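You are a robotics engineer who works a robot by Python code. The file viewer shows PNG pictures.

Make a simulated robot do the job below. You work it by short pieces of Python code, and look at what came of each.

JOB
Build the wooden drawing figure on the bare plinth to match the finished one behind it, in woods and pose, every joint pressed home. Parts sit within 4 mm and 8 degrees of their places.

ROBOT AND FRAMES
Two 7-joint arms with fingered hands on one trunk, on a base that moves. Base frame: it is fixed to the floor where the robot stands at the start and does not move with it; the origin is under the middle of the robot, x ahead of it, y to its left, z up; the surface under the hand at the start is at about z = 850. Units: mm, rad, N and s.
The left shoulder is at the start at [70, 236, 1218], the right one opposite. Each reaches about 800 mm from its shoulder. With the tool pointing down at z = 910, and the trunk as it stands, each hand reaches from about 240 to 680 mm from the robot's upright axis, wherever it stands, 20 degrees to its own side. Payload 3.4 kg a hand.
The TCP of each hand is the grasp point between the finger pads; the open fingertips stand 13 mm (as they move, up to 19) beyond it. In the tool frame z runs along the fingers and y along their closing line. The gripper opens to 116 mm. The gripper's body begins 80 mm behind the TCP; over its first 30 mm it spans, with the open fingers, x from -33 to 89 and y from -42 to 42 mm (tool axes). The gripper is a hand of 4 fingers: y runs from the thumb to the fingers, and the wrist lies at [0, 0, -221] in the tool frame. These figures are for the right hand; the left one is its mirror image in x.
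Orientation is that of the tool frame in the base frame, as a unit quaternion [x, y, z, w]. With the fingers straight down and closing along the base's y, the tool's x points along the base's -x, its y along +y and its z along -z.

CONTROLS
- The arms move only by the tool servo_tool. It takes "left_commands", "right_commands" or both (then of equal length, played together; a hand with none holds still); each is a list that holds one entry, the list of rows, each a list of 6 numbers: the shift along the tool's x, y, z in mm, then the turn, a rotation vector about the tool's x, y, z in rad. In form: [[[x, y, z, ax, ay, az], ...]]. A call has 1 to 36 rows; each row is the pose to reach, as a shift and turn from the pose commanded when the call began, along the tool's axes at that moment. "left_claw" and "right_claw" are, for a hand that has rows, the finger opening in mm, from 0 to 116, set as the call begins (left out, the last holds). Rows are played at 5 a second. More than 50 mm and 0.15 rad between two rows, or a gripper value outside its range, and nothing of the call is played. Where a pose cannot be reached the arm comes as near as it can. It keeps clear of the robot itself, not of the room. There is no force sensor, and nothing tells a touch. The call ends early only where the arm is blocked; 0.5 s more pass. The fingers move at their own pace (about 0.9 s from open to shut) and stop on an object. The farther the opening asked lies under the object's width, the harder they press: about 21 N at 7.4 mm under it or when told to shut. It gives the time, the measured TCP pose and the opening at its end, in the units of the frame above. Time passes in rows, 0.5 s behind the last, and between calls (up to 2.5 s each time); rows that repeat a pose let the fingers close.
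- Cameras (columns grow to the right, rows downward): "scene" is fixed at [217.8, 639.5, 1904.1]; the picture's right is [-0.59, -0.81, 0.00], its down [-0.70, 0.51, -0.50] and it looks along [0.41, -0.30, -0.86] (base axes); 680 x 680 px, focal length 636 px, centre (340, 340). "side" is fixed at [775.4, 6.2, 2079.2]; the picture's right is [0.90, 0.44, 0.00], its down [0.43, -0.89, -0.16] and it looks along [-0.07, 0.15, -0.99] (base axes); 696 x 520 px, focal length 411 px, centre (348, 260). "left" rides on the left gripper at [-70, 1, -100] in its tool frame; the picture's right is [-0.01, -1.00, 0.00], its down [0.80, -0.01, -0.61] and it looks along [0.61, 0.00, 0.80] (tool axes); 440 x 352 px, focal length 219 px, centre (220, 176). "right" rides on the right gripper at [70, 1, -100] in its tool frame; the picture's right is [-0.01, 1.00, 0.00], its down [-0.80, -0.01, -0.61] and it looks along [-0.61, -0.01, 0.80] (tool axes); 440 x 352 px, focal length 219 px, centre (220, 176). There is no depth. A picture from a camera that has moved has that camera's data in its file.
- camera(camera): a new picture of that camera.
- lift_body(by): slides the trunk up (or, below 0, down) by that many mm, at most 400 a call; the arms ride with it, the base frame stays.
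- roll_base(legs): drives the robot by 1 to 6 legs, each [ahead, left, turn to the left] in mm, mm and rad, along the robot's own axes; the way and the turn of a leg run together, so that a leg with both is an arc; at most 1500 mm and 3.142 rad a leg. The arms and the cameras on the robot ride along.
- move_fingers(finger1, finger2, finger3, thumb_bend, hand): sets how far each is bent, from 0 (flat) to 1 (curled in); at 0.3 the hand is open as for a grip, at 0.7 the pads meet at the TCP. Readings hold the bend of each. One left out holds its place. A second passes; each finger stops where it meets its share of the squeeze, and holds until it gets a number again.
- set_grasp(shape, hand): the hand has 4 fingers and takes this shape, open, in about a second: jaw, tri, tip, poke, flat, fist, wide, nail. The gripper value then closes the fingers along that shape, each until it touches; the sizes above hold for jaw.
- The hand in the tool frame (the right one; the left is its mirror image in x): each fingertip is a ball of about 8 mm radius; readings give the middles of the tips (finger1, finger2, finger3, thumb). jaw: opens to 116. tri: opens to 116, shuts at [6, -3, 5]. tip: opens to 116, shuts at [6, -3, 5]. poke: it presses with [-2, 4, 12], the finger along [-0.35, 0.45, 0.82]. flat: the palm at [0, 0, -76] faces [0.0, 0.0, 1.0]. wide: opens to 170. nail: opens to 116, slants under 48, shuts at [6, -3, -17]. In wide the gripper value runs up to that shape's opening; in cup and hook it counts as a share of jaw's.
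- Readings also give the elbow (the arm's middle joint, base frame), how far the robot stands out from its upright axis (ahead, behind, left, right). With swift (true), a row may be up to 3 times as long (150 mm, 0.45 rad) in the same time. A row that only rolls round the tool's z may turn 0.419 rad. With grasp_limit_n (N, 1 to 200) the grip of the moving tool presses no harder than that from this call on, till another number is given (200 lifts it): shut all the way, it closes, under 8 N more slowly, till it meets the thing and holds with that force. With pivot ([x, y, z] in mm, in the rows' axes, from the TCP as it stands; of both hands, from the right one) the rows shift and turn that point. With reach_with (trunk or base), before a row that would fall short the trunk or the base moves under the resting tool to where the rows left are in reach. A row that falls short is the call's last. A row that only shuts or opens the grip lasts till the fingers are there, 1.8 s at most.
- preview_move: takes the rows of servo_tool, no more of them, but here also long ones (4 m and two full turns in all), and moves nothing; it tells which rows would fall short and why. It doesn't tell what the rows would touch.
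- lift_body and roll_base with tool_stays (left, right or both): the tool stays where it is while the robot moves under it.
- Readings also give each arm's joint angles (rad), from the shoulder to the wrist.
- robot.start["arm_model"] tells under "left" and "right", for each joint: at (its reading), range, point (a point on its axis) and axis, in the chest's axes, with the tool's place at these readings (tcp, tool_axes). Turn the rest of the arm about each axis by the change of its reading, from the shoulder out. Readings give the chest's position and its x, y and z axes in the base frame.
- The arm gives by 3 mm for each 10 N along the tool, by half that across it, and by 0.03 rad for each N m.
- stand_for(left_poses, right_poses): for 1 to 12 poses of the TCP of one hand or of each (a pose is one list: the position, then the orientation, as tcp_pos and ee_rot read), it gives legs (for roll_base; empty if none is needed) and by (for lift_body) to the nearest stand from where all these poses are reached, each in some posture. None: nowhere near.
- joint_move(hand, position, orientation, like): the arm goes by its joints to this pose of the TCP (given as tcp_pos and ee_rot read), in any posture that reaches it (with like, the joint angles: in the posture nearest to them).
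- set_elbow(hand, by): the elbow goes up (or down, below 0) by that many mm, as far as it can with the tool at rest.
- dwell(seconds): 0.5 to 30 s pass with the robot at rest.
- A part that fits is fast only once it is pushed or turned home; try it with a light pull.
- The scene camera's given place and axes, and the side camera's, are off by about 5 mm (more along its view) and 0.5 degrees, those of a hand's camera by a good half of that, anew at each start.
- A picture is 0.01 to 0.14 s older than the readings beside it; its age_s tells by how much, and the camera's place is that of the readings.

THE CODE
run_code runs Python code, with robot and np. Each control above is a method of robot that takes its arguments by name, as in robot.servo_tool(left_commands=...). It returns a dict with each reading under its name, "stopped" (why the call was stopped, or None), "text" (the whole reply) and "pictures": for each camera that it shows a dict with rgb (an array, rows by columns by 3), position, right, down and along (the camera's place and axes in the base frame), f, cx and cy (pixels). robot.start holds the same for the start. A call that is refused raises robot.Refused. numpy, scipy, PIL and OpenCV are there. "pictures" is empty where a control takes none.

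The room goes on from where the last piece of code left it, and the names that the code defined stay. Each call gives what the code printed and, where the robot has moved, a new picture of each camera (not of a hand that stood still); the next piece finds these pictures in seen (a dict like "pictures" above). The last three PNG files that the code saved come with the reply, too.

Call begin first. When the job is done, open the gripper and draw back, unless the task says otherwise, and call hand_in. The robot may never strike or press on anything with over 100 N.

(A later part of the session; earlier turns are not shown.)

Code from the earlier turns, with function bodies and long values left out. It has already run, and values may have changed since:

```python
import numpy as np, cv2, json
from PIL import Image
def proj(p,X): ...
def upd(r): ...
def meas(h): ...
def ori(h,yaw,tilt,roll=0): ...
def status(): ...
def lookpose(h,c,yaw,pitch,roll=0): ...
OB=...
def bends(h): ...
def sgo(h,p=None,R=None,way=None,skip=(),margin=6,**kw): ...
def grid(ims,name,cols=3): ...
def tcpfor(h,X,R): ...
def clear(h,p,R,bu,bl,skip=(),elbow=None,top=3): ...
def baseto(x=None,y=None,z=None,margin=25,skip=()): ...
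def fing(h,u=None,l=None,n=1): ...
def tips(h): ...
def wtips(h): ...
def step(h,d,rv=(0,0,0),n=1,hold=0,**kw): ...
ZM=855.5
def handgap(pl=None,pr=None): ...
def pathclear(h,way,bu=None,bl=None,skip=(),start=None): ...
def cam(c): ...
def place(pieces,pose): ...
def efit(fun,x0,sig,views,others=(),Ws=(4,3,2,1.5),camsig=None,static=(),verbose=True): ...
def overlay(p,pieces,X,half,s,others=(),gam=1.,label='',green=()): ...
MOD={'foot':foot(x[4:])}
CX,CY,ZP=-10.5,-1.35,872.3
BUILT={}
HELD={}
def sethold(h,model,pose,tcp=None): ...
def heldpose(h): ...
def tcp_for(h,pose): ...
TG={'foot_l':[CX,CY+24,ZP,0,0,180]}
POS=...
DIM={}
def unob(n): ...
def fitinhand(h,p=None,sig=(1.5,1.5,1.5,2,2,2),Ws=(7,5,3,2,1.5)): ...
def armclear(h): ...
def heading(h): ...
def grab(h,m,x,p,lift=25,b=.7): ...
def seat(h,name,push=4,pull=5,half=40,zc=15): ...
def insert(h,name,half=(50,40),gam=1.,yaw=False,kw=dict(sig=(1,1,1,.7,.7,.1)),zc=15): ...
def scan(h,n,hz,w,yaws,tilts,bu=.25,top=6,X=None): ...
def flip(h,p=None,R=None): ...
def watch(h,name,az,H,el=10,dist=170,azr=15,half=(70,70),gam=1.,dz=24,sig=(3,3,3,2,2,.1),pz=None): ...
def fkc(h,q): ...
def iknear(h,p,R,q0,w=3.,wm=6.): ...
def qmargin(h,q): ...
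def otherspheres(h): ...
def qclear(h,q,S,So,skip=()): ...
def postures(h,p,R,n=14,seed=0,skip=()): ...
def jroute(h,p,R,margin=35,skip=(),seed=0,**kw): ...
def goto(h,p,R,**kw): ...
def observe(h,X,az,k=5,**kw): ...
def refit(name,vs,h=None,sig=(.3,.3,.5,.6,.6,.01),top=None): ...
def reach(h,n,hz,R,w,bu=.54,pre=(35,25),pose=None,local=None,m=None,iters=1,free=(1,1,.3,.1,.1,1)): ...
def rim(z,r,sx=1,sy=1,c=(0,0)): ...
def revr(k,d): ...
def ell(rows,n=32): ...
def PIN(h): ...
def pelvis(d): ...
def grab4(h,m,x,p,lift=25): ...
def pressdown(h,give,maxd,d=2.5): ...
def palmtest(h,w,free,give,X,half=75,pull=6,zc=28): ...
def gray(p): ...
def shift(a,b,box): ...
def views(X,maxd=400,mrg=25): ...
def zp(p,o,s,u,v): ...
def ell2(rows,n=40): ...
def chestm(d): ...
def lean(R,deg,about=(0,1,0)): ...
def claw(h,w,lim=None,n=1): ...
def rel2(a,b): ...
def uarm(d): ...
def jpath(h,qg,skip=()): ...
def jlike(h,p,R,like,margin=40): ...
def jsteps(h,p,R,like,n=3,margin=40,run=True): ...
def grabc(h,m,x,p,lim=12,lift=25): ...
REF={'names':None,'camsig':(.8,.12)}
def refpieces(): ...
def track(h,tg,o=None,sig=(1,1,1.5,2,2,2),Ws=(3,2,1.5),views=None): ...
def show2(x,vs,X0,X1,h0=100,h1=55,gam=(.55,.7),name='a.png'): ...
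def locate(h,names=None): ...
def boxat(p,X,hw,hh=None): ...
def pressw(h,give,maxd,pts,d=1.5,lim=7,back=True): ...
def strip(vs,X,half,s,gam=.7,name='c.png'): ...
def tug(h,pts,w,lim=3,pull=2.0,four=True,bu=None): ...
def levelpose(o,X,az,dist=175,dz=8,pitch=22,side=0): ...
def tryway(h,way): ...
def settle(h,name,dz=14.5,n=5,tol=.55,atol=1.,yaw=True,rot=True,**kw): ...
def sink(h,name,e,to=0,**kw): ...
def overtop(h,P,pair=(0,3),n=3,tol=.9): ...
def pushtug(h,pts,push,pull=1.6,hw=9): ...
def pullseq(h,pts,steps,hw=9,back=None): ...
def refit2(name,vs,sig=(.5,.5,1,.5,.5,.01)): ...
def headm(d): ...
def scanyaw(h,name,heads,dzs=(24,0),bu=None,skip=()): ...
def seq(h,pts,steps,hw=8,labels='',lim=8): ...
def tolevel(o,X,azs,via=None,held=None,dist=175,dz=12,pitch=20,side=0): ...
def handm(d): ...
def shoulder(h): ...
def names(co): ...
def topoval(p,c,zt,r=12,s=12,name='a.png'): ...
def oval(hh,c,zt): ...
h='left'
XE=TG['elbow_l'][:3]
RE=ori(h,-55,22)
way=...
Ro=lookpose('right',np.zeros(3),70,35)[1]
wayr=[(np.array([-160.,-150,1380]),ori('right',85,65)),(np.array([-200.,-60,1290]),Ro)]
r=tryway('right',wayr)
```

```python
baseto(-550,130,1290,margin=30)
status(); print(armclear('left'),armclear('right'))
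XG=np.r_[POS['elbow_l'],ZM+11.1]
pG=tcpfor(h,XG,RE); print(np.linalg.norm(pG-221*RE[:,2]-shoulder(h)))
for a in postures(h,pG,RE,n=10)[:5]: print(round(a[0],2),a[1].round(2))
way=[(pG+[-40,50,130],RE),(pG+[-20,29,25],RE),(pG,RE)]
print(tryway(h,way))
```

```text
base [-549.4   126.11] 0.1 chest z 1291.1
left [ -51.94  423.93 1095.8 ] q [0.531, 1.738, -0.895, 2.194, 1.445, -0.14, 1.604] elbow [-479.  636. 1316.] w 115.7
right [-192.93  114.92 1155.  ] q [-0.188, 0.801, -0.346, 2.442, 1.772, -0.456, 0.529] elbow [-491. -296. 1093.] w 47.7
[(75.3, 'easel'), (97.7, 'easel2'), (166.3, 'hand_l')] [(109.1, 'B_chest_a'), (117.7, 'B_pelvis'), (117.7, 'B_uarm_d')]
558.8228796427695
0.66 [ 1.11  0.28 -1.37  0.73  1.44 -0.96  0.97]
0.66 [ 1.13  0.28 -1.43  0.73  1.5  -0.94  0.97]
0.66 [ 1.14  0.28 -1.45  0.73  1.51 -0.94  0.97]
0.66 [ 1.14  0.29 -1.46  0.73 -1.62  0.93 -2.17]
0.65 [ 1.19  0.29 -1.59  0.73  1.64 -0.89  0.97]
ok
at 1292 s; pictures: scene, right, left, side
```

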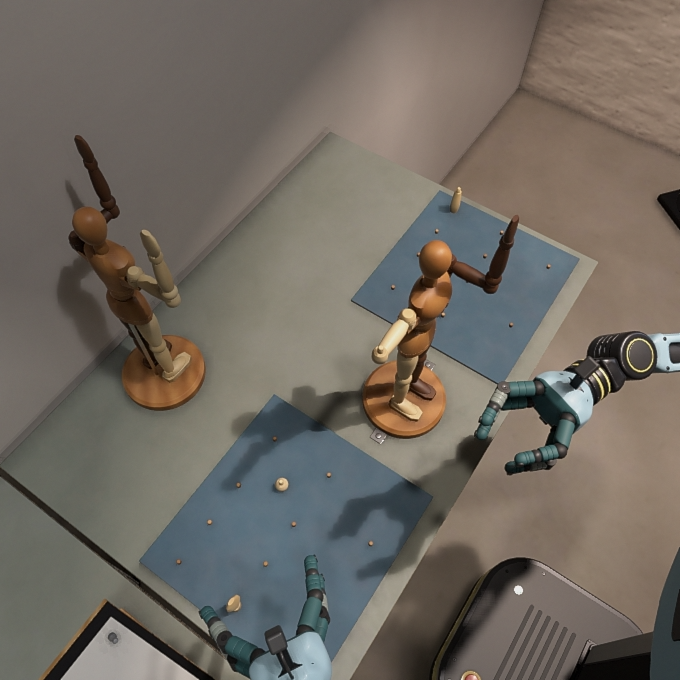

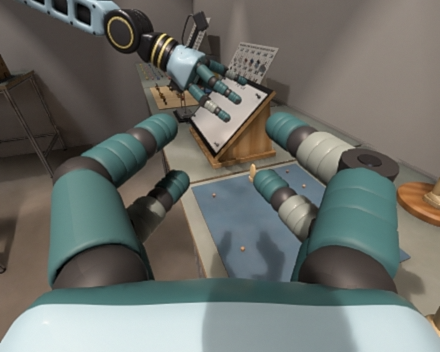

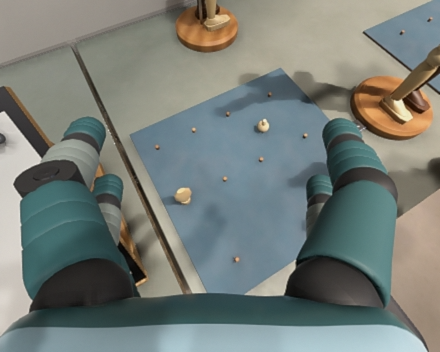

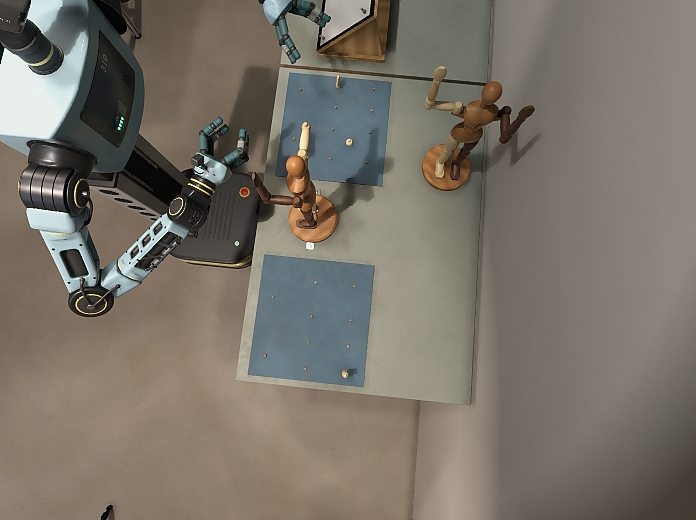

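```python
sgo(h,way=[(pG+[-45,70,190],RE)],margin=25)
baseto(z=1245)
x,p=reach(h,'elbow_l',10.8,RE,42,pre=(20,30),free=(1,1,.3,.1,.1,.01))
print(x, wtips(h)[1:3])
```

```text
fit [ 73.96 253.56 855.96   0.02   0.02  -0.  ] sd [0.08 0.1  0.29 0.1  0.1  0.01] n/med [(114, 0.3)]
n 17 extra [-0.1 -0.6  0.3  0.1 -0.2  0. ] part [ 73.57 253.43 856.26  -0.    -0.03   0.  ] to go [-0.69  0.24 -3.1 ]
n 15 extra [-0.  -0.2 -0.3 -0.  -0.   0.1] part [ 72.4  255.08 856.44  -0.01  -0.     0.  ] to go [-0.25  1.05  0.43]
[(2.7, 'table'), (9.7, 'elbow_l'), (17.1, 'elbow_l_peg')]
[ 72.4  255.08 856.44  -0.01  -0.     0.  ] [[ 96.2  271.23 866.35]
 [ 49.8  238.63 867.4 ]]
at 1303 s; pictures: scene, right, left, side, a.png
```

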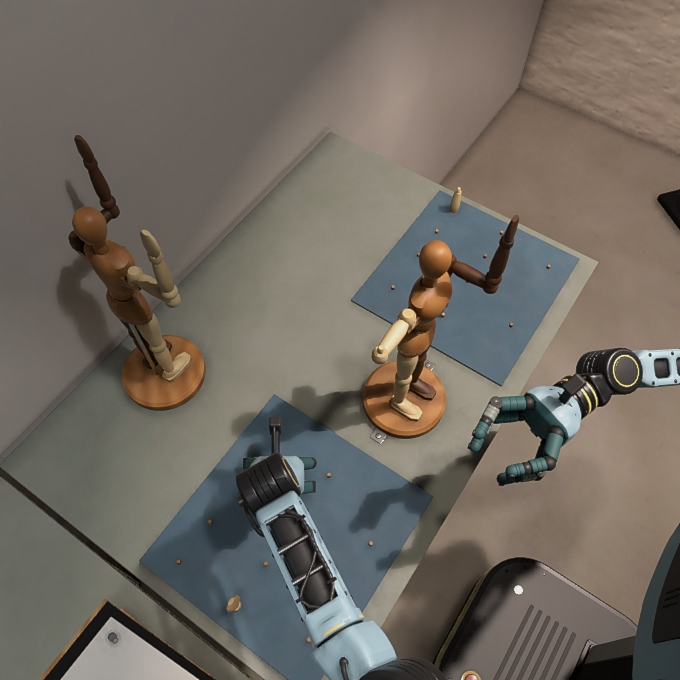

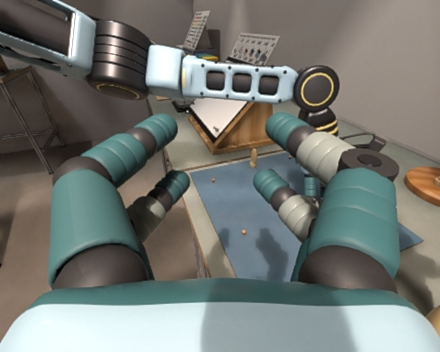

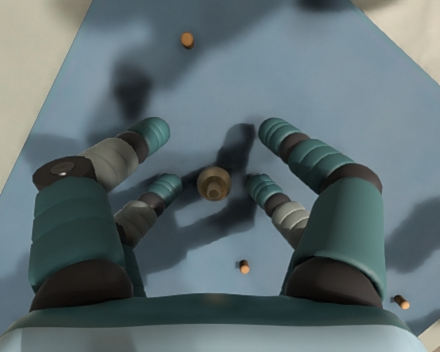

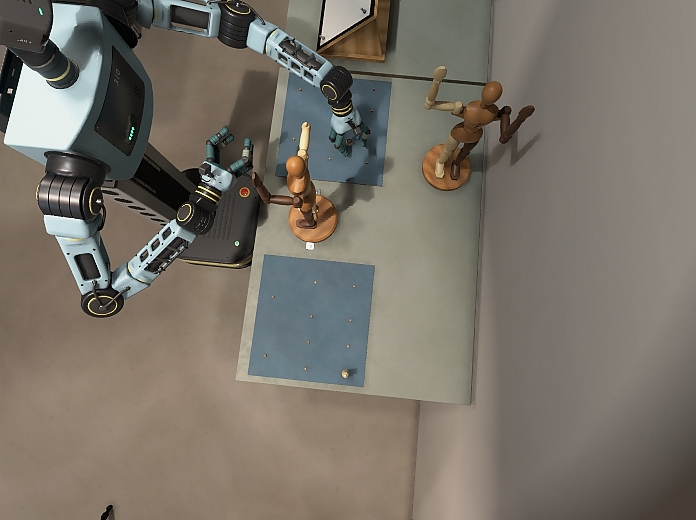

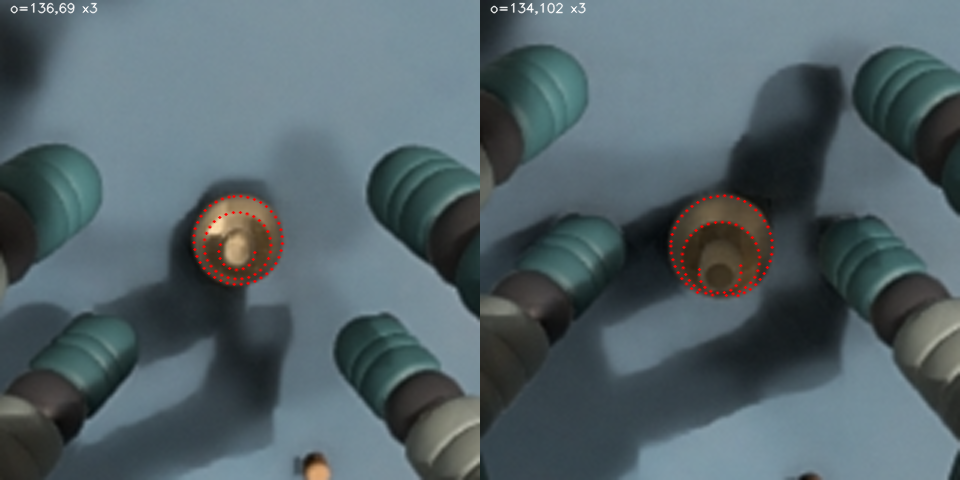

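```python
r=grab(h,'elbow',x,p,lift=25)
p=fitinhand(h,sig=(1.5,1.5,1.5,2,2,.01))
xx=heldpose(h); print(xx, bends(h))
grid([overlay(p,place(MOD['elbow'],xx),xx[:3]+[0,0,10],50,5,green=[])],'a.png')
```

```text
closed [ 19.4  22.2   7.5  18.7 -10.5   6.2] [0.54, 0.6, 0.67, 0.55]
lifted [ 19.4  23.4   7.7  18.7 -10.5   6.2]
fit [ 77.46 255.02 878.7    1.62  -4.94  -0.02] sd [0.23 0.22 0.93 0.9  0.81 0.01] n/med [(85, 0.3)]
in-hand change [ 5.45  0.7  -2.14  1.72 -5.01  0.  ]
[ 77.46 255.02 878.7    1.62  -4.94  -0.02] (0.545, 0.635)
at 1306 s; pictures: scene, left, side, a.png
```

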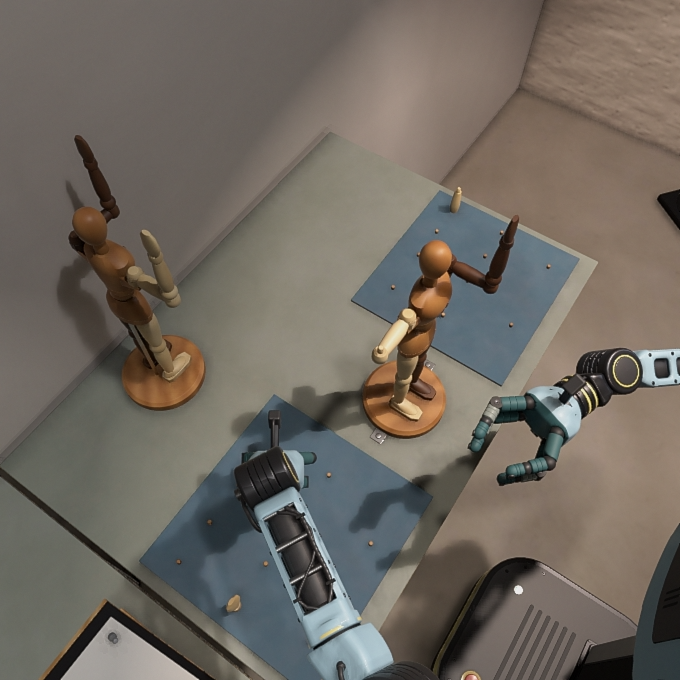

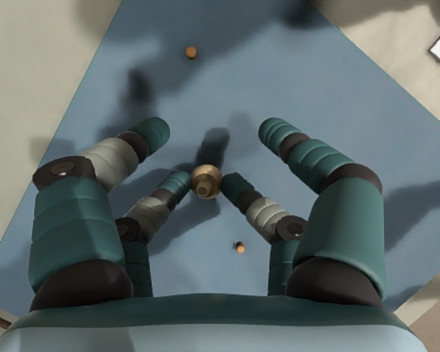

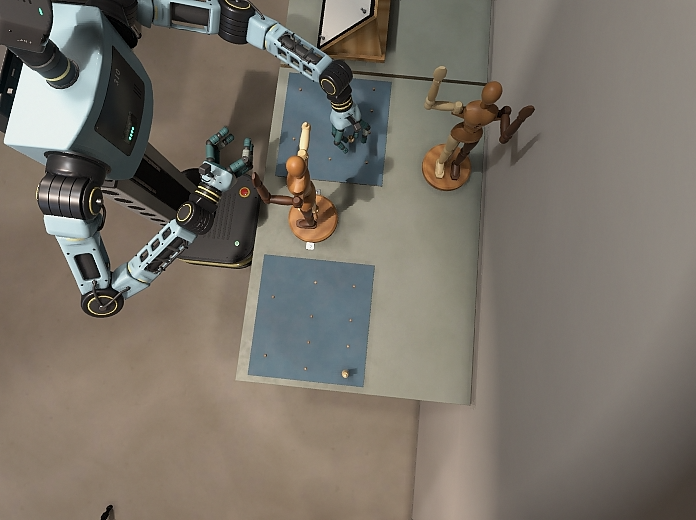

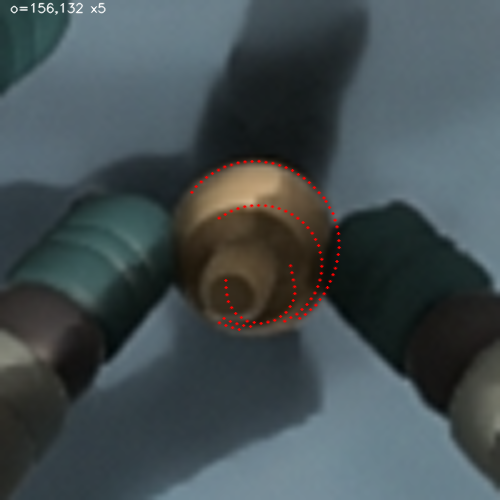

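```python
unob('elbow_l')
step(h,(-10,15,120),n=4,hold=1)
t=wtips(h)[1:3]; print(tips(h)[1:3],bends(h))
p=cam(h); p['extra']=np.zeros(6)
x0=np.r_[t.mean(0)-[0,0,10.8],0,0,0]
x=efit(lambda x:place(MOD['elbow'],x),x0,(2,2,1,5,5,.01),[p],Ws=(5,3,2,1.5)); print(x-x0)
sethold(h,'elbow',x,p['tcp'])
grid([overlay(p,place(MOD['elbow'],x),x[:3]+[0,0,10],50,5,green=[])],'a.png')
```

```text
[[ 19.1  21.8   7.4]
 [ 18.7 -10.5   6.2]] (0.545, 0.635)
fit [  67.86  270.65 1000.36   -3.14    2.81   -0.  ] sd [0.21 0.21 0.72 0.69 0.61 0.01] n/med [(89, 0.24)]
[-0.33 -0.86  1.14 -3.14  2.81 -0.  ]
at 1308 s; pictures: scene, left, side, a.png
```

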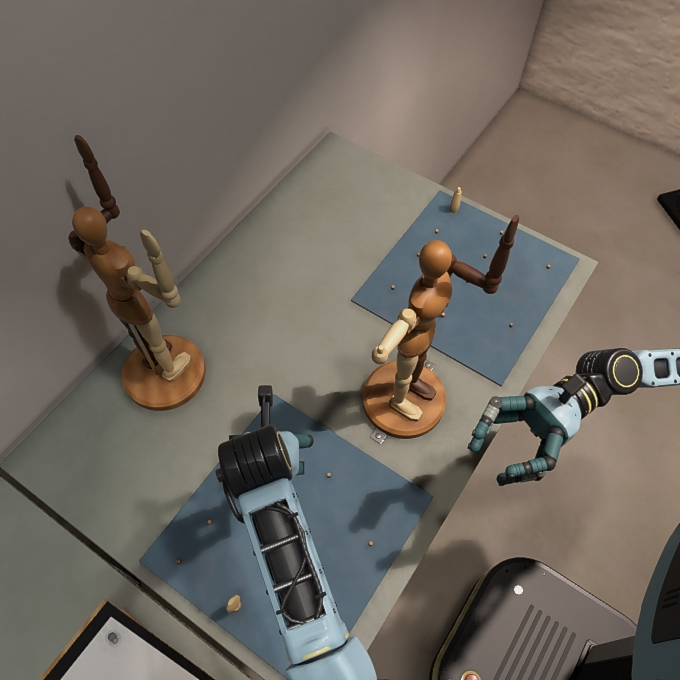

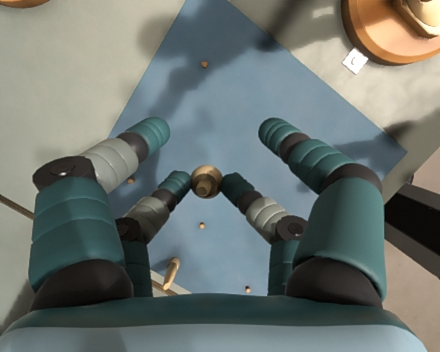

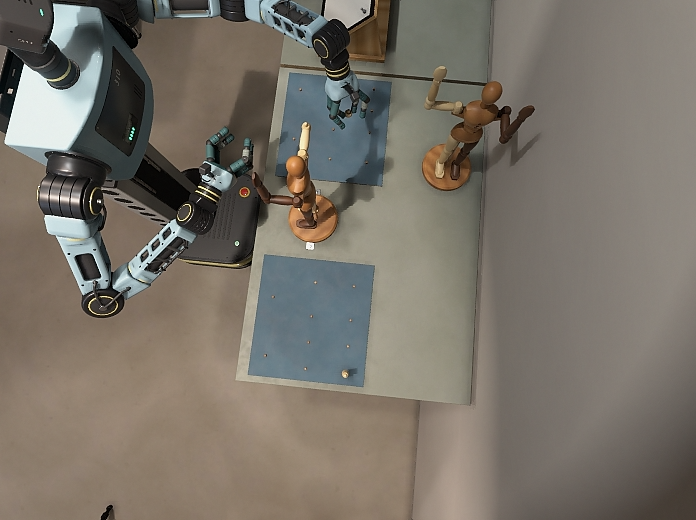

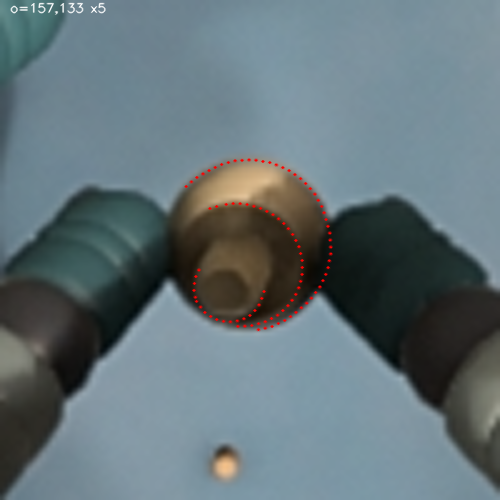

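```python
step(h,(0,-30,60),n=2)
baseto(-580,280,1400,margin=30)
status(); print(armclear('left'),armclear('right'))
pg,Rg=tcp_for(h,TG['elbow_l']+[0,0,24,0,0,0]); pg0=tcp_for(h,TG['elbow_l']); print(pg,heading(h))
way=[(pg+[-10,90,40],Rg),(pg+[0,0,20],Rg),(pg,Rg)]
print(pathclear(h,way),tryway(h,way))
for az in(-25,-15,-5):
    pO,RO=levelpose('right',XE+[0,0,5],az,dz=12,pitch=20,dist=185); hd=RO[:,2]*[1,1,0]
    w=[(pO-hd*45,RO),(pO,RO)]
    print(az,pO.round(),round(np.linalg.norm(pO-221*RO[:,2]-shoulder('right'))),round(handgap(pl=pg0,pr=(pO,RO))),pathclear('right',w)[:2],tryway('right',w))
```

```text
base [-578.9   280.72] -0.3 chest z 1402.1
left [  43.21  378.34 1240.6 ] q [1.326, 0.403, -0.986, 1.203, 1.272, -1.55, 1.286] elbow [-253.  603. 1352.] w 47.3
right [-223.44  266.17 1266.5 ] q [-0.192, 0.806, -0.344, 2.445, 1.772, -0.452, 0.529] elbow [-524. -143. 1202.] w 47.7
[(175.2, 'easel'), (175.2, 'easel2'), (210.7, 'B_uarm_l')] [(178.6, 'B_uarm_l'), (183.4, 'B_hand_d'), (183.8, 'B_fore_d')]
[  -7.45  104.22 1258.19] -54.705408864266914
[(19.7, 'B_uarm_l_peg'), (26.4, 'B_uarm_l'), (44.0, 'B_head')] ok
-25 [ -72.  150. 1192.] 419 32 [(49.9, 'B_uarm_l'), (62.4, 'B_uarm_l_peg')] ok
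-15 [ -77.  139. 1192.] 390 28 [(48.9, 'B_uarm_l'), (62.4, 'B_uarm_l_peg')] ok
-5 [ -79.  127. 1192.] 369 26 [(46.1, 'B_uarm_l'), (54.2, 'B_brk')] right hand would fall short: row 6, 7, 8 (row 6: the arm would meet the robot's body; short by 20.0 mm and 0.14 rad; another posture of the arm reaches the last
at 1313 s; pictures: scene, right, left, side
```

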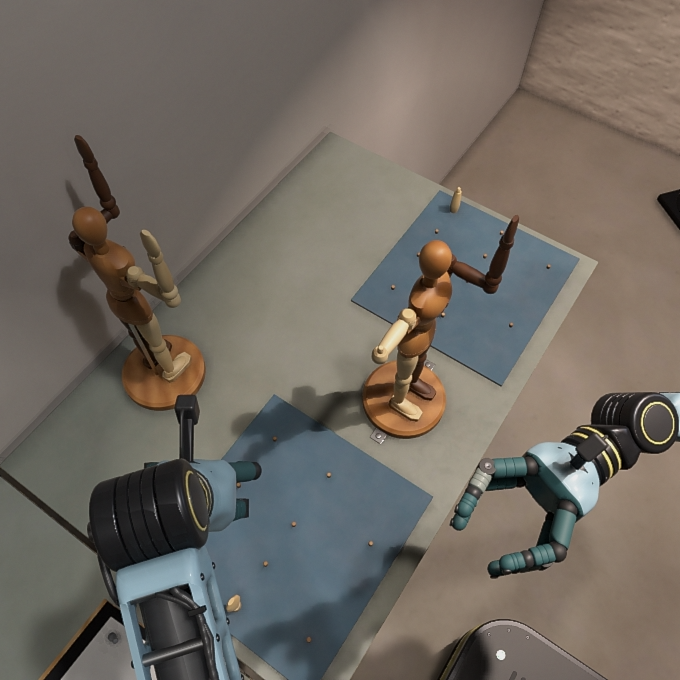

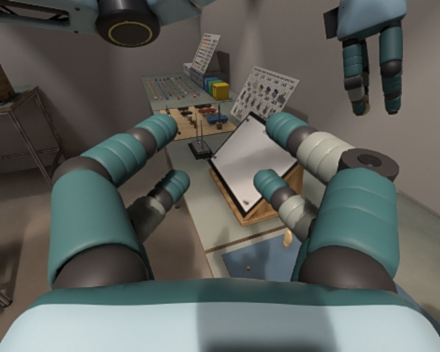

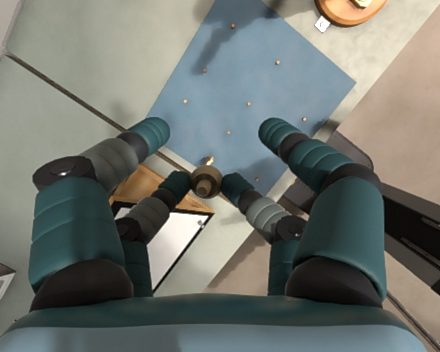

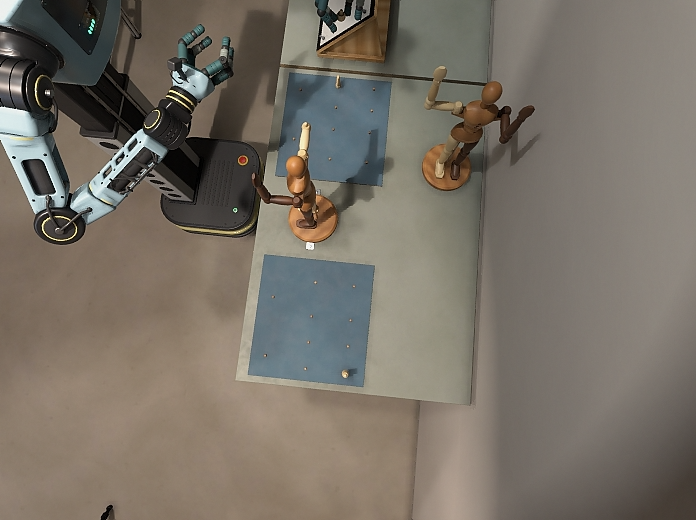

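```python
sgo(h,way=way,margin=12,hold=1)
upd(robot.set_grasp(shape='jaw',hand='right'))
X=XE+[0,0,5]
tolevel('right',X,(-22,-28),held=pg0,dist=182)
status()
REF['names']=['chest','pelvis','uarm_l','neck','head']
x,e,vs=track(h,TG['elbow_l'],Ws=(5,3,2,1.5),sig=(1,1,1,2,2,.01)); print(e,REF['off'])
show2(x,vs,X,X+[0,0,10])
```

```text
-22 [ -71.  146. 1192.] [(55.5, 'other'), (59.6, 'B_uarm_l'), (59.8, 'B_brk')] 37 ok
base [-578.9   280.72] -0.3 chest z 1401.3
left [ -10.06  105.4  1258.7 ] q [1.663, -0.361, -1.435, 0.597, 1.461, -1.325, 1.564] elbow [-268.  395. 1428.] w 47.3
right [ -71.86  145.24 1190.8 ] q [-0.209, -0.117, -0.482, 1.78, 1.023, 0.845, 0.183] elbow [-543.   88. 1129.] w 116.0
[-0.53  0.85 24.05 -1.37  0.1  -0.14] [-0.07  1.19 -0.04]
at 1323 s; pictures: scene, right, left, side, a.png
```

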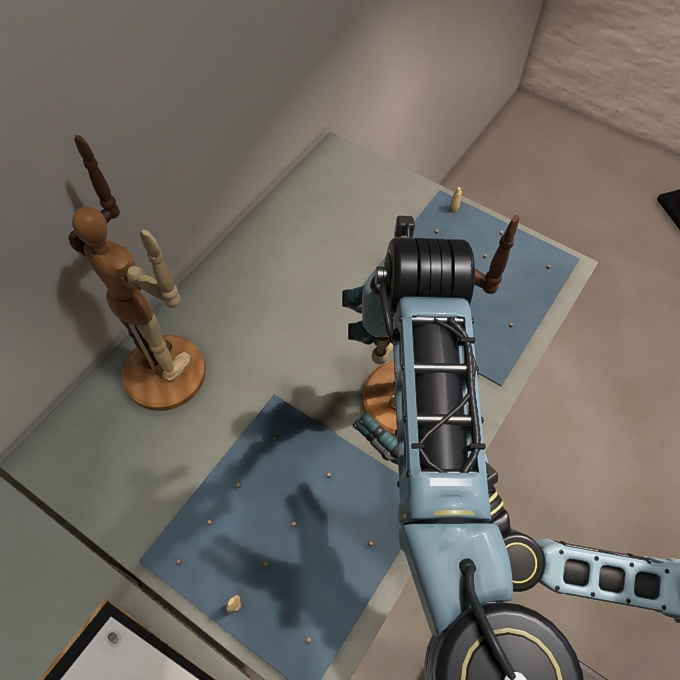

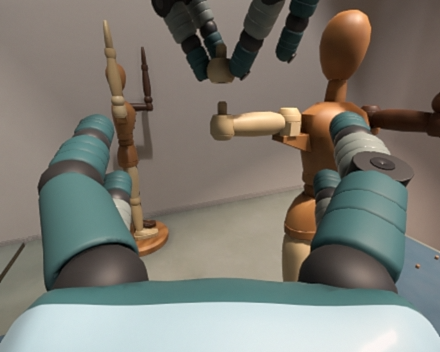

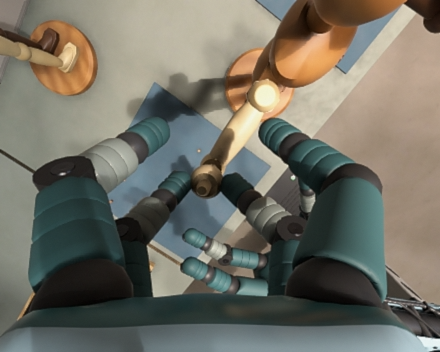

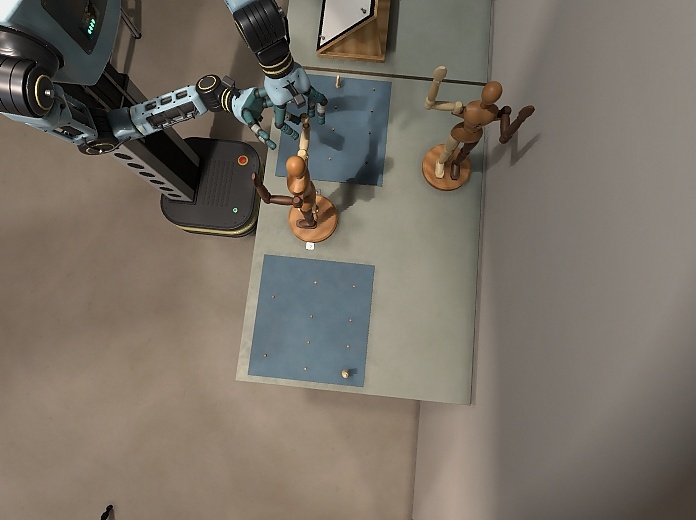

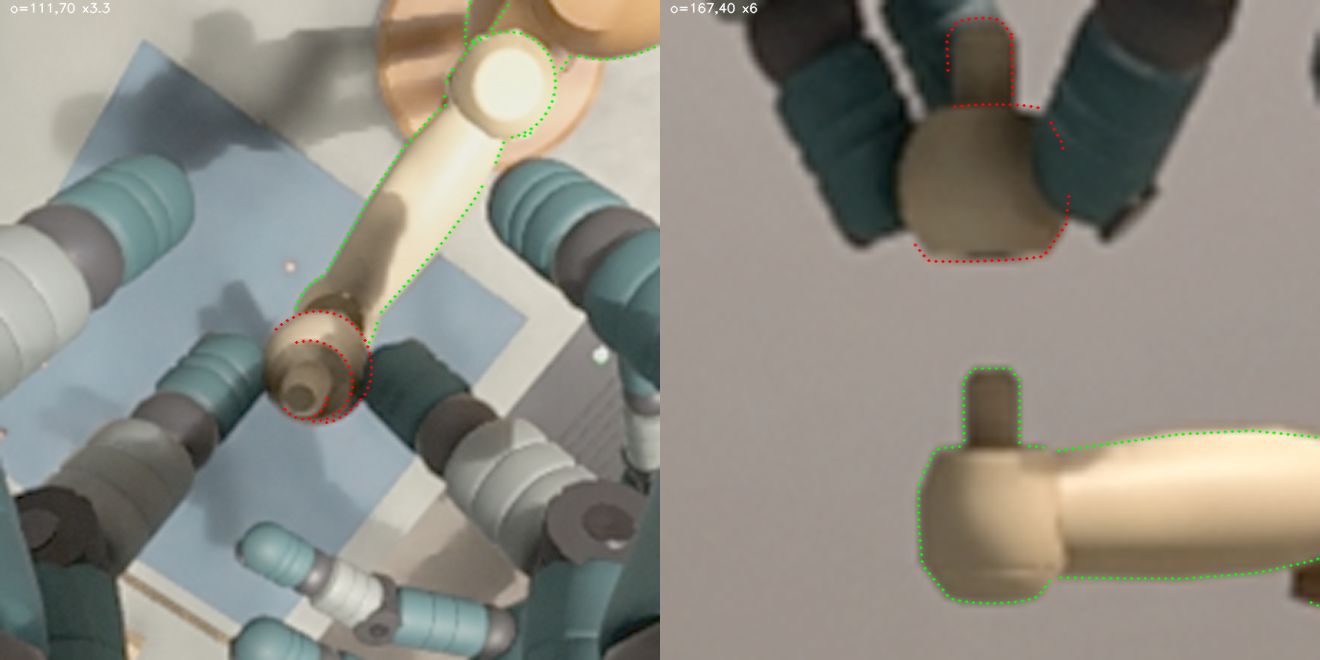

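```python
KE=dict(sig=(1,1,1,.6,.6,.01))
x,e,vs,ok=settle(h,'elbow_l',dz=14,yaw=False,atol=1.3,**KE); print(ok)
if ok: x,e,vs=sink(h,'elbow_l',e,to=-1,**KE)
show2(x,vs,X,X+[0,0,5])
```

```text
align [-0.51  0.89 24.06 -1.42  0.17 -0.14] [-0.06  1.23  0.13]
align [ 0.31 -0.08 13.87  0.45  0.19  0.02] [0.61 0.35 0.67]
True
cmd 11.9 [ 0.34 -0.52 12.16  0.56 -0.01  0.02]
cmd 9.9 [ 0.21 -0.8  10.79  0.13 -0.1   0.02]
cmd 7.9 [ 0.23  0.12  8.27 -0.05 -0.24  0.02]
cmd 5.9 [ 0.1  -0.17  6.9   0.28  0.2   0.02]
cmd 3.9 [-0.1  -0.12  4.49  0.89  0.58  0.02]
cmd 1.9 [ 0.11 -0.04  2.84  2.67  0.91  0.02]
cmd -0.1 [-0.3   0.43  1.14  3.71  2.04  0.02]
cmd -1.0 [-0.59  1.01 -0.16  2.81  1.62 -0.04]
at 1329 s; pictures: scene, left, side, a.png
```

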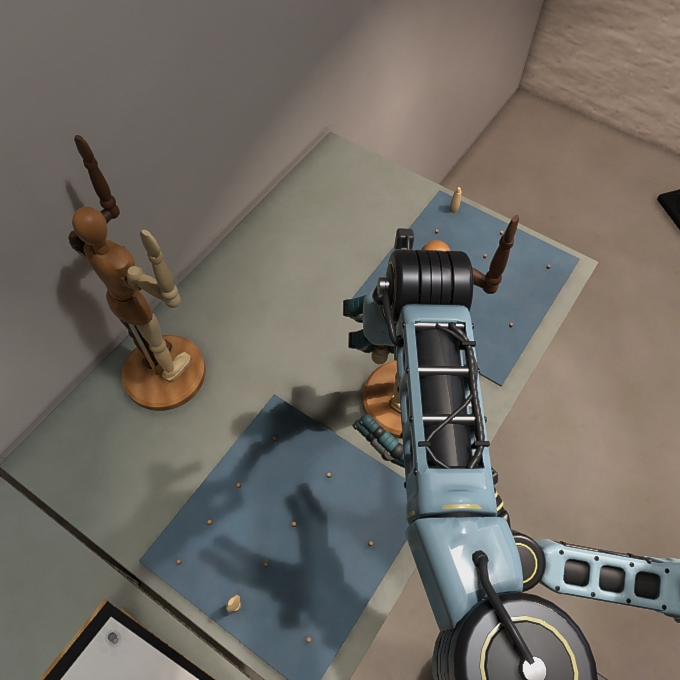

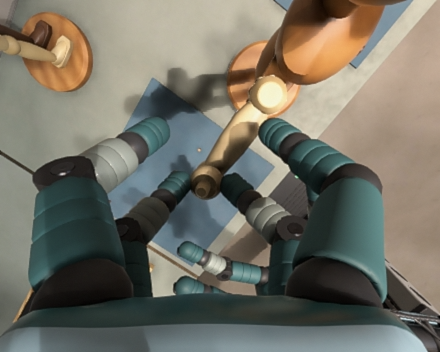

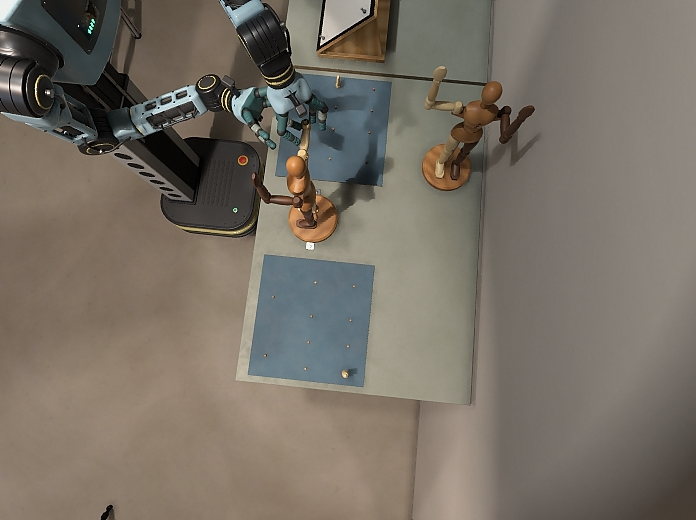

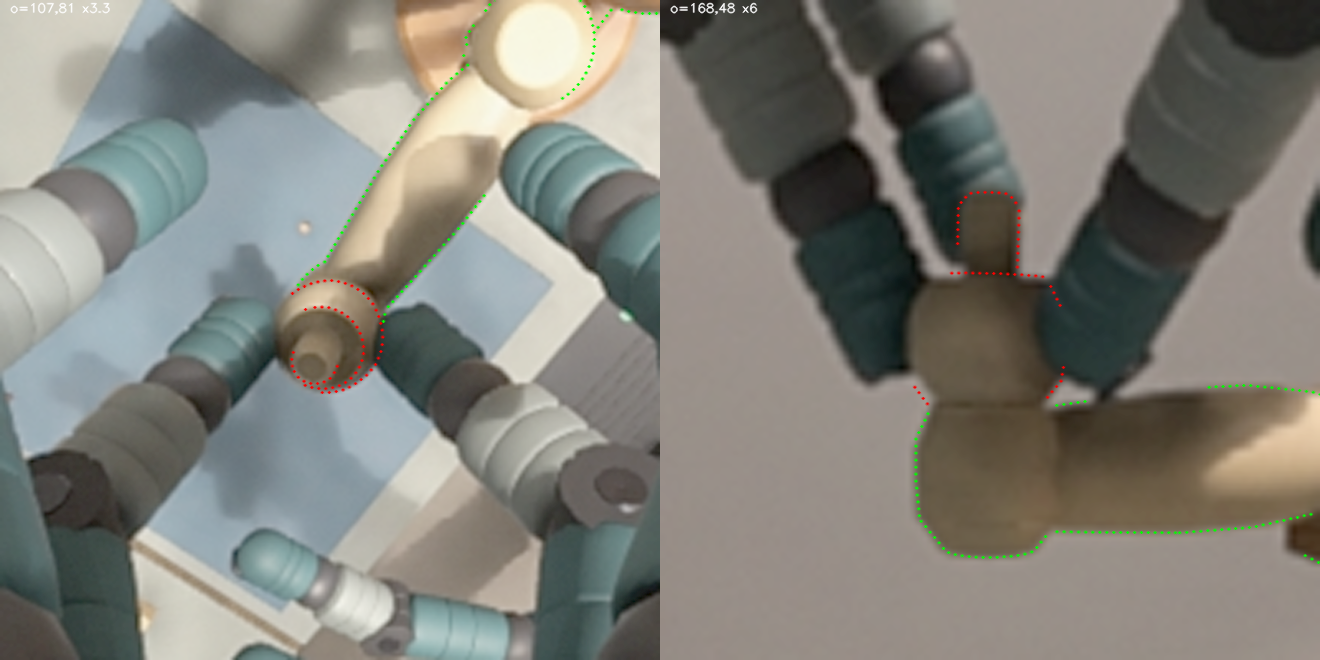

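```python
A=np.array([*XE[:2],0]); ZE=XE[2]
t=wtips(h)[1:3]
pts=[A+[0,0,ZE+24],A+[0,4,ZE-16],t[0]+[0,0,-3],A+[0,-62,ZE-8]]
out,c=seq(h,pts,[-1.5,-1.5,-1.0,2.3,1.7,1.3,1.2],hw=7,labels='ball peg | upper arm end | fingertip | shoulder')
c0=proj(out[0],[A+[0,0,ZE+8]])[0].astype(int)
W=[cv2.resize(q['rgb'][c0[1]-35:c0[1]+35,c0[0]-35:c0[0]+35],None,fx=5,fy=5,interpolation=cv2.INTER_CUBIC) for q in(out[0],out[3],out[-1])]
Image.fromarray((255*(np.hstack(W)/255)**.7).astype(np.uint8)).save('a.png')
```

```text
ball peg | upper arm end | fingertip | shoulder
 -1.5 tcp  -1.0 ( 0.03  0.24 0.98) ( 0.08  0.09 1.00) (-0.25  0.70 0.99) ( 0.23 -0.03 0.99)
 -3.0 tcp  -1.3 (-0.28  0.69 0.96) ( 0.02  0.24 1.00) (-0.61  1.57 0.97) ( 0.13  0.20 0.99)
 -4.0 tcp  -1.6 (-0.66  0.96 0.94) (-0.51  0.06 0.99) (-0.91  2.43 0.98) (-0.10  0.38 0.98)
 -1.7 tcp  -1.2 (-0.29  0.90 0.94) ( 0.07  0.05 1.00) (-0.42  2.03 0.98) ( 0.38  0.19 0.97)
 -0.0 tcp   0.3 ( 0.10  0.52 0.96) ( 0.25 -0.12 0.99) (-0.36  1.26 0.98) ( 0.49 -0.18 0.97)
  1.3 tcp  -0.8 ( 0.40 -0.41 0.96) ( 0.20 -0.75 0.99) (-0.08 -0.29 0.99) ( 0.68 -0.17 0.98)
  2.5 tcp  -0.3 ( 0.10 -1.09 0.98) ( 0.12 -0.67 0.99) (-0.30 -0.67 0.99) ( 0.09 -0.60 0.99)
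at 1333 s; pictures: scene, side, a.png
```

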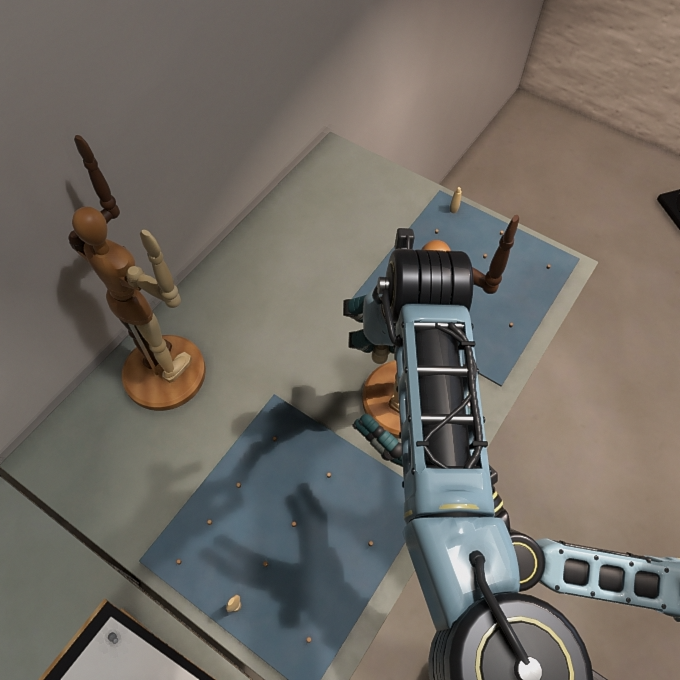

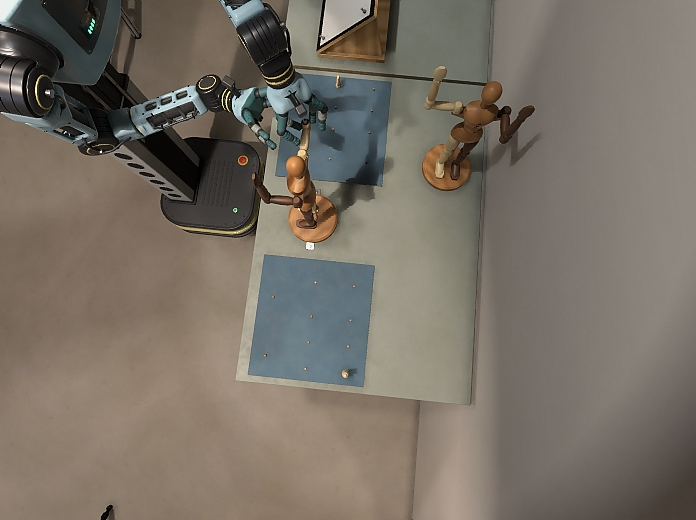

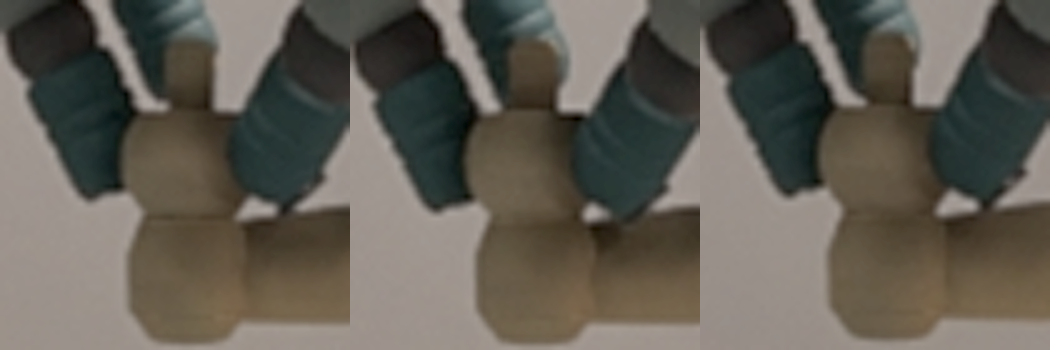

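```python
step(h,(0,0,-2.2),hold=1)
fing(h,l=.54)
step(h,(-5,10,45),n=3,hold=1)
HELD.pop(h,None); BUILT['elbow_l']=('elbow',TG['elbow_l'].copy())
OB.pop('B_uarm_l_peg',None); print(OB['B_elbow_d'])
OB['B_elbow_l']=(XE+[0,0,6],XE+[0,0,11],11.5); OB['B_elbow_l_peg']=(XE+[0,0,16],XE+[0,0,23],4.5)
d=cam('right')
for nm,P in dict(armend=A+[0,4,ZE-16],shoulder=A+[0,-62,ZE-8],head=np.array([CX,CY,1288]),waist=np.array([CX,CY+25,1120]),ref=np.array([382,205,1100])).items():
    print(nm,np.round(shift(out[0],d,boxat(out[0],P,9)),2))
REF['names']=['chest','pelvis','uarm_l','neck','head']
st,rest=refpieces(); vs=[d,cam('left')]
for p in vs: p['extra']=np.zeros(6)
efit(lambda x:[],[0],[1],vs,others=rest,static=st,camsig=REF['camsig'],Ws=(6,4,2.5,1.5),verbose=False)
x=efit(lambda x:place(MOD['elbow'],x),TG['elbow_l'],(1,1,1,3,3,.01),vs,others=st,Ws=(4,2.5,1.5)); print(x-TG['elbow_l'])
grid([overlay(vs[0],place(MOD['elbow'],x),XE,40,7,green=[])],'a.png')
```

```text
((np.float64(-76.6), np.float64(-56.75), np.float64(1217.7063338175708)), (np.float64(-76.6), np.float64(-56.75), np.float64(1221.7063338175708)), 11)
armend [-1.44  1.17  0.79]
shoulder [-0.01 -0.81  0.96]
head [ 0.44 -0.69  1.  ]
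waist [-0.05 -0.08  1.  ]
ref [-0.09 -0.23  1.  ]
fit [ -10.97  119.85 1212.05   -3.16   -0.49    0.  ] sd [0.19 0.23 0.14 0.82 0.72 0.01] n/med [(67, 0.42), (111, 0.43)]
[-0.37 -0.2   0.35 -3.16 -0.49  0.  ]
at 1336 s; pictures: scene, left, side, a.png
```

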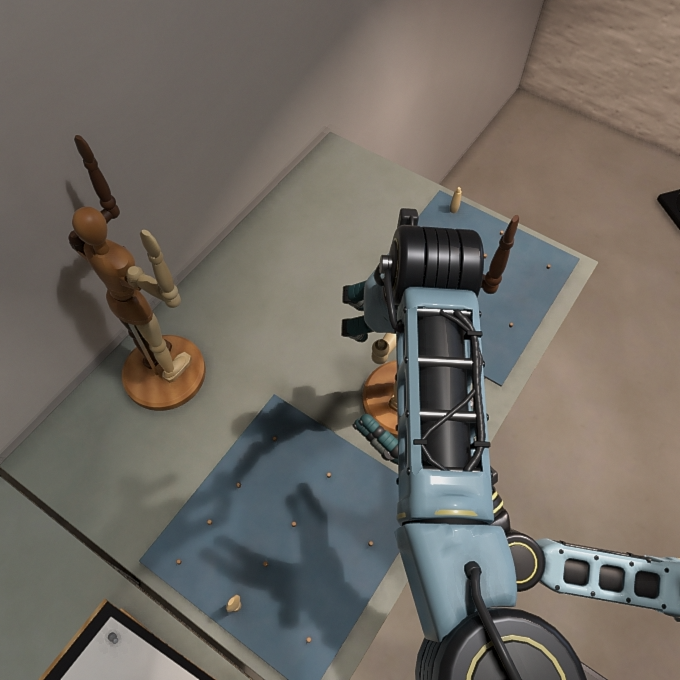

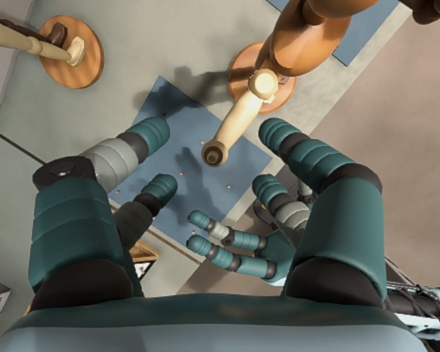

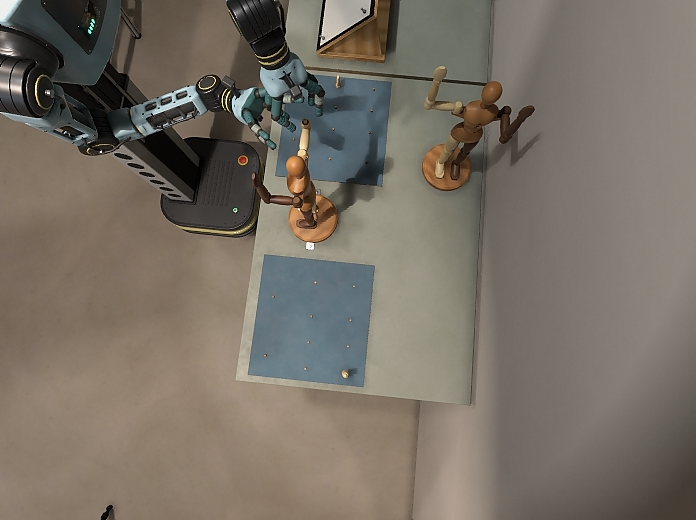

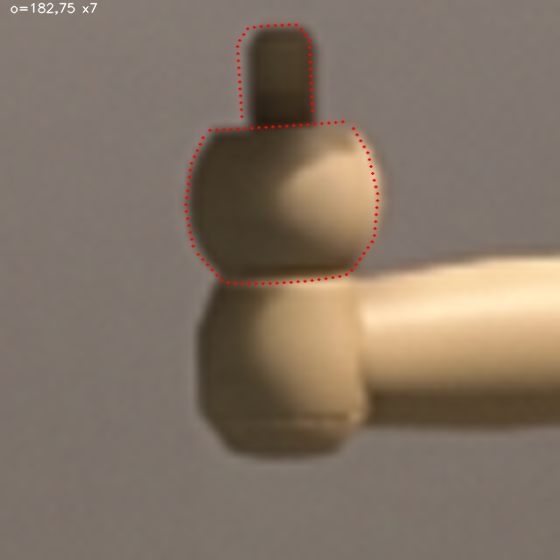

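```python
d=cam('right')
def sh(a,b,u,v,hw=9): return np.round(shift(a,b,(u-hw,v-hw,u+hw,v+hw)),2)
print(boxat(d,np.array([CX,CY,1288]),9))
for nm,(u,v) in dict(headtop=(352,14),chin=(330,76),neckbase=(322,103),chestL=(300,150),chestbot=(310,182),waistball=(300,200),pelvis=(290,232),thigh=(286,262),darkarm=(400,110),darkarm2=(400,130),refhand=(108,24),refdark=(143,52),refelbow=(150,106),refplinth=(160,245),mat=(10,258)).items():
    print(nm,[tuple(sh(q,d,u,v)[:2]) for q in(out[0],out[3],out[5],out[-1])].__repr__().replace('np.float64',''))
Image.fromarray(np.hstack([cv2.resize(q['rgb'][0:290,250:440],None,fx=3,fy=3,interpolation=cv2.INTER_CUBIC) for q in(out[0],d)])).save('a.png')
```

```text
(np.int64(337), np.int64(13), np.int64(355), np.int64(31))
headtop [((0.35), (-0.99)), ((0.45), (-0.71)), ((-0.4), (-0.0)), ((-0.35), (-0.09))]
chin [((0.0), (-0.8)), ((0.34), (-1.1)), ((-0.32), (0.28)), ((-0.36), (0.33))]
neckbase [((0.29), (-0.68)), ((0.57), (-0.72)), ((-0.33), (-0.16)), ((-0.3), (-0.06))]
chestL [((0.05), (-0.1)), ((0.34), (-0.22)), ((-0.26), (0.12)), ((-0.27), (0.22))]
chestbot [((-0.08), (-0.16)), ((0.1), (-0.18)), ((-0.31), (-0.05)), ((-0.22), (0.01))]
waistball [((-0.05), (-0.06)), ((0.18), (0.13)), ((-0.26), (-0.22)), ((-0.12), (-0.11))]
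pelvis [((-0.13), (0.02)), ((0.03), (0.0)), ((-0.3), (0.02)), ((-0.22), (-0.01))]
thigh [((-0.1), (0.47)), ((0.02), (-0.57)), ((-0.18), (2.29)), ((-0.12), (1.01))]
darkarm [((0.39), (-0.36)), ((0.34), (-0.1)), ((-0.23), (-0.02)), ((-0.14), (-0.15))]
darkarm2 [((2.38), (-0.09)), ((1.34), (-0.03)), ((-0.04), (0.01)), ((0.73), (0.01))]
refhand [((-0.33), (0.07)), ((-0.22), (0.04)), ((-0.17), (0.18)), ((-0.11), (0.12))]
refdark [((-0.15), (0.03)), ((-0.06), (-0.09)), ((-0.09), (0.25)), ((-0.04), (0.12))]
refelbow [((-0.17), (-0.35)), ((-0.14), (-0.26)), ((-0.1), (0.0)), ((-0.06), (0.02))]
refplinth [((-0.22), (-0.14)), ((-0.08), (-0.04)), ((-0.11), (-0.06)), ((-0.08), (-0.04))]
mat [((-1.0), (0.97)), ((-1.0), (1.17)), ((-0.11), (-0.16)), ((-0.07), (-0.1))]
at 1336 s; pictures: a.png
```

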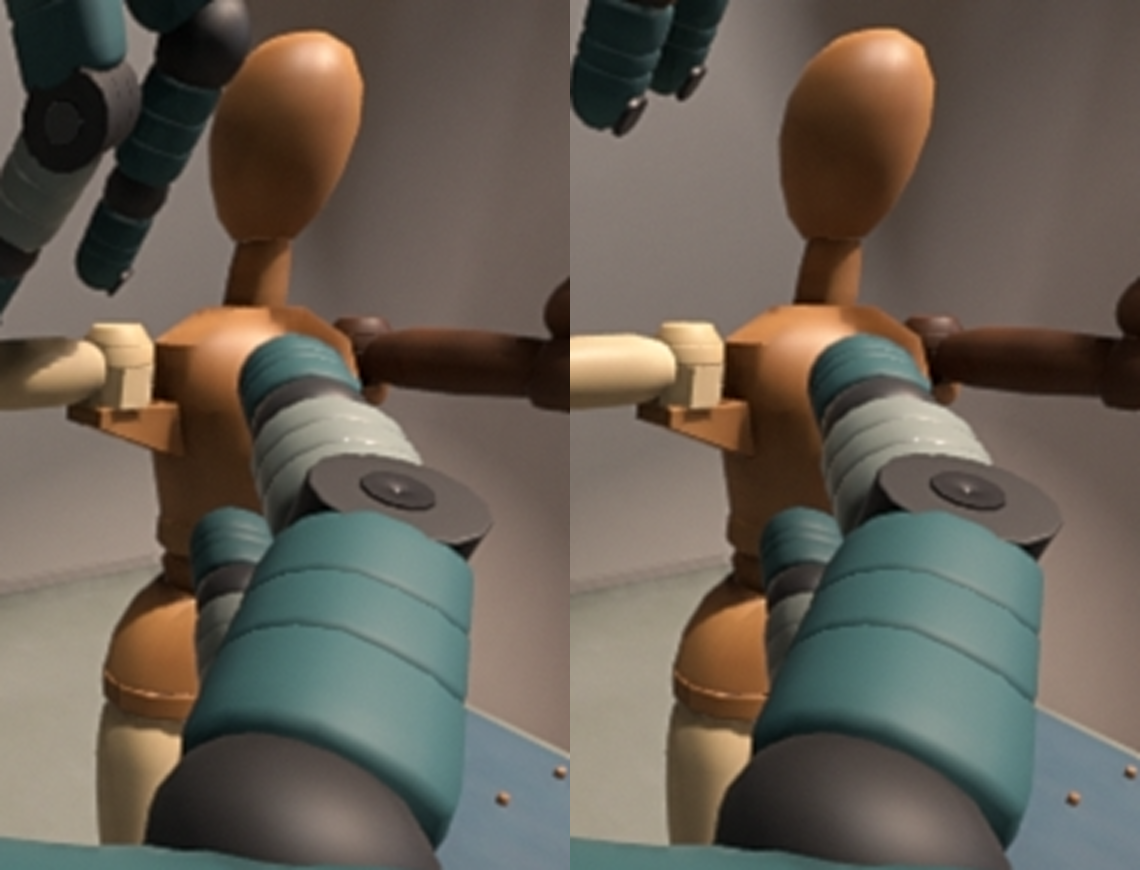

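```python
pO,RO=meas('right'); hd=RO[:,2]*[1,1,0]
wr=[(pO-hd*50,RO),(np.array([-190.,230,1250]),lookpose('right',np.zeros(3),40,30)[1]),(np.array([-220.,250,1265]),Ro)]
r=tryway('right',wr); print(pathclear('right',wr),r)
if r=='ok': sgo('right',way=wr,margin=25)
wl=[(meas('left')[0]+[-10,70,20],meas('left')[1]),(np.array([-90.,400,1290]),ori('left',-55,45)),(np.array([-150.,480,1280]),ori('left',-55,75))]
r=tryway('left',wl); print(pathclear('left',wl),r)
if r=='ok': sgo('left',way=wl,margin=25)
status()
```

```text
[(64.1, 'other'), (65.8, 'B_uarm_l'), (66.0, 'B_brk')] ok
[(37.4, 'B_elbow_l_peg'), (39.5, 'other'), (39.7, 'B_elbow_l')] ok
base [-578.9   280.72] -0.3 chest z 1399.9
left [-150.03  482.19 1280.1 ] q [1.36, 1.773, -1.618, 2.325, 2.836, -0.386, 0.068] elbow [-537.  791. 1406.] w 47.3
right [-220.49  253.5  1266.1 ] q [-0.33, 0.314, -0.077, 2.426, 1.569, -0.962, 0.553] elbow [-568.  -36. 1145.] w 116.0
at 1346 s; pictures: scene, right, left, side
```

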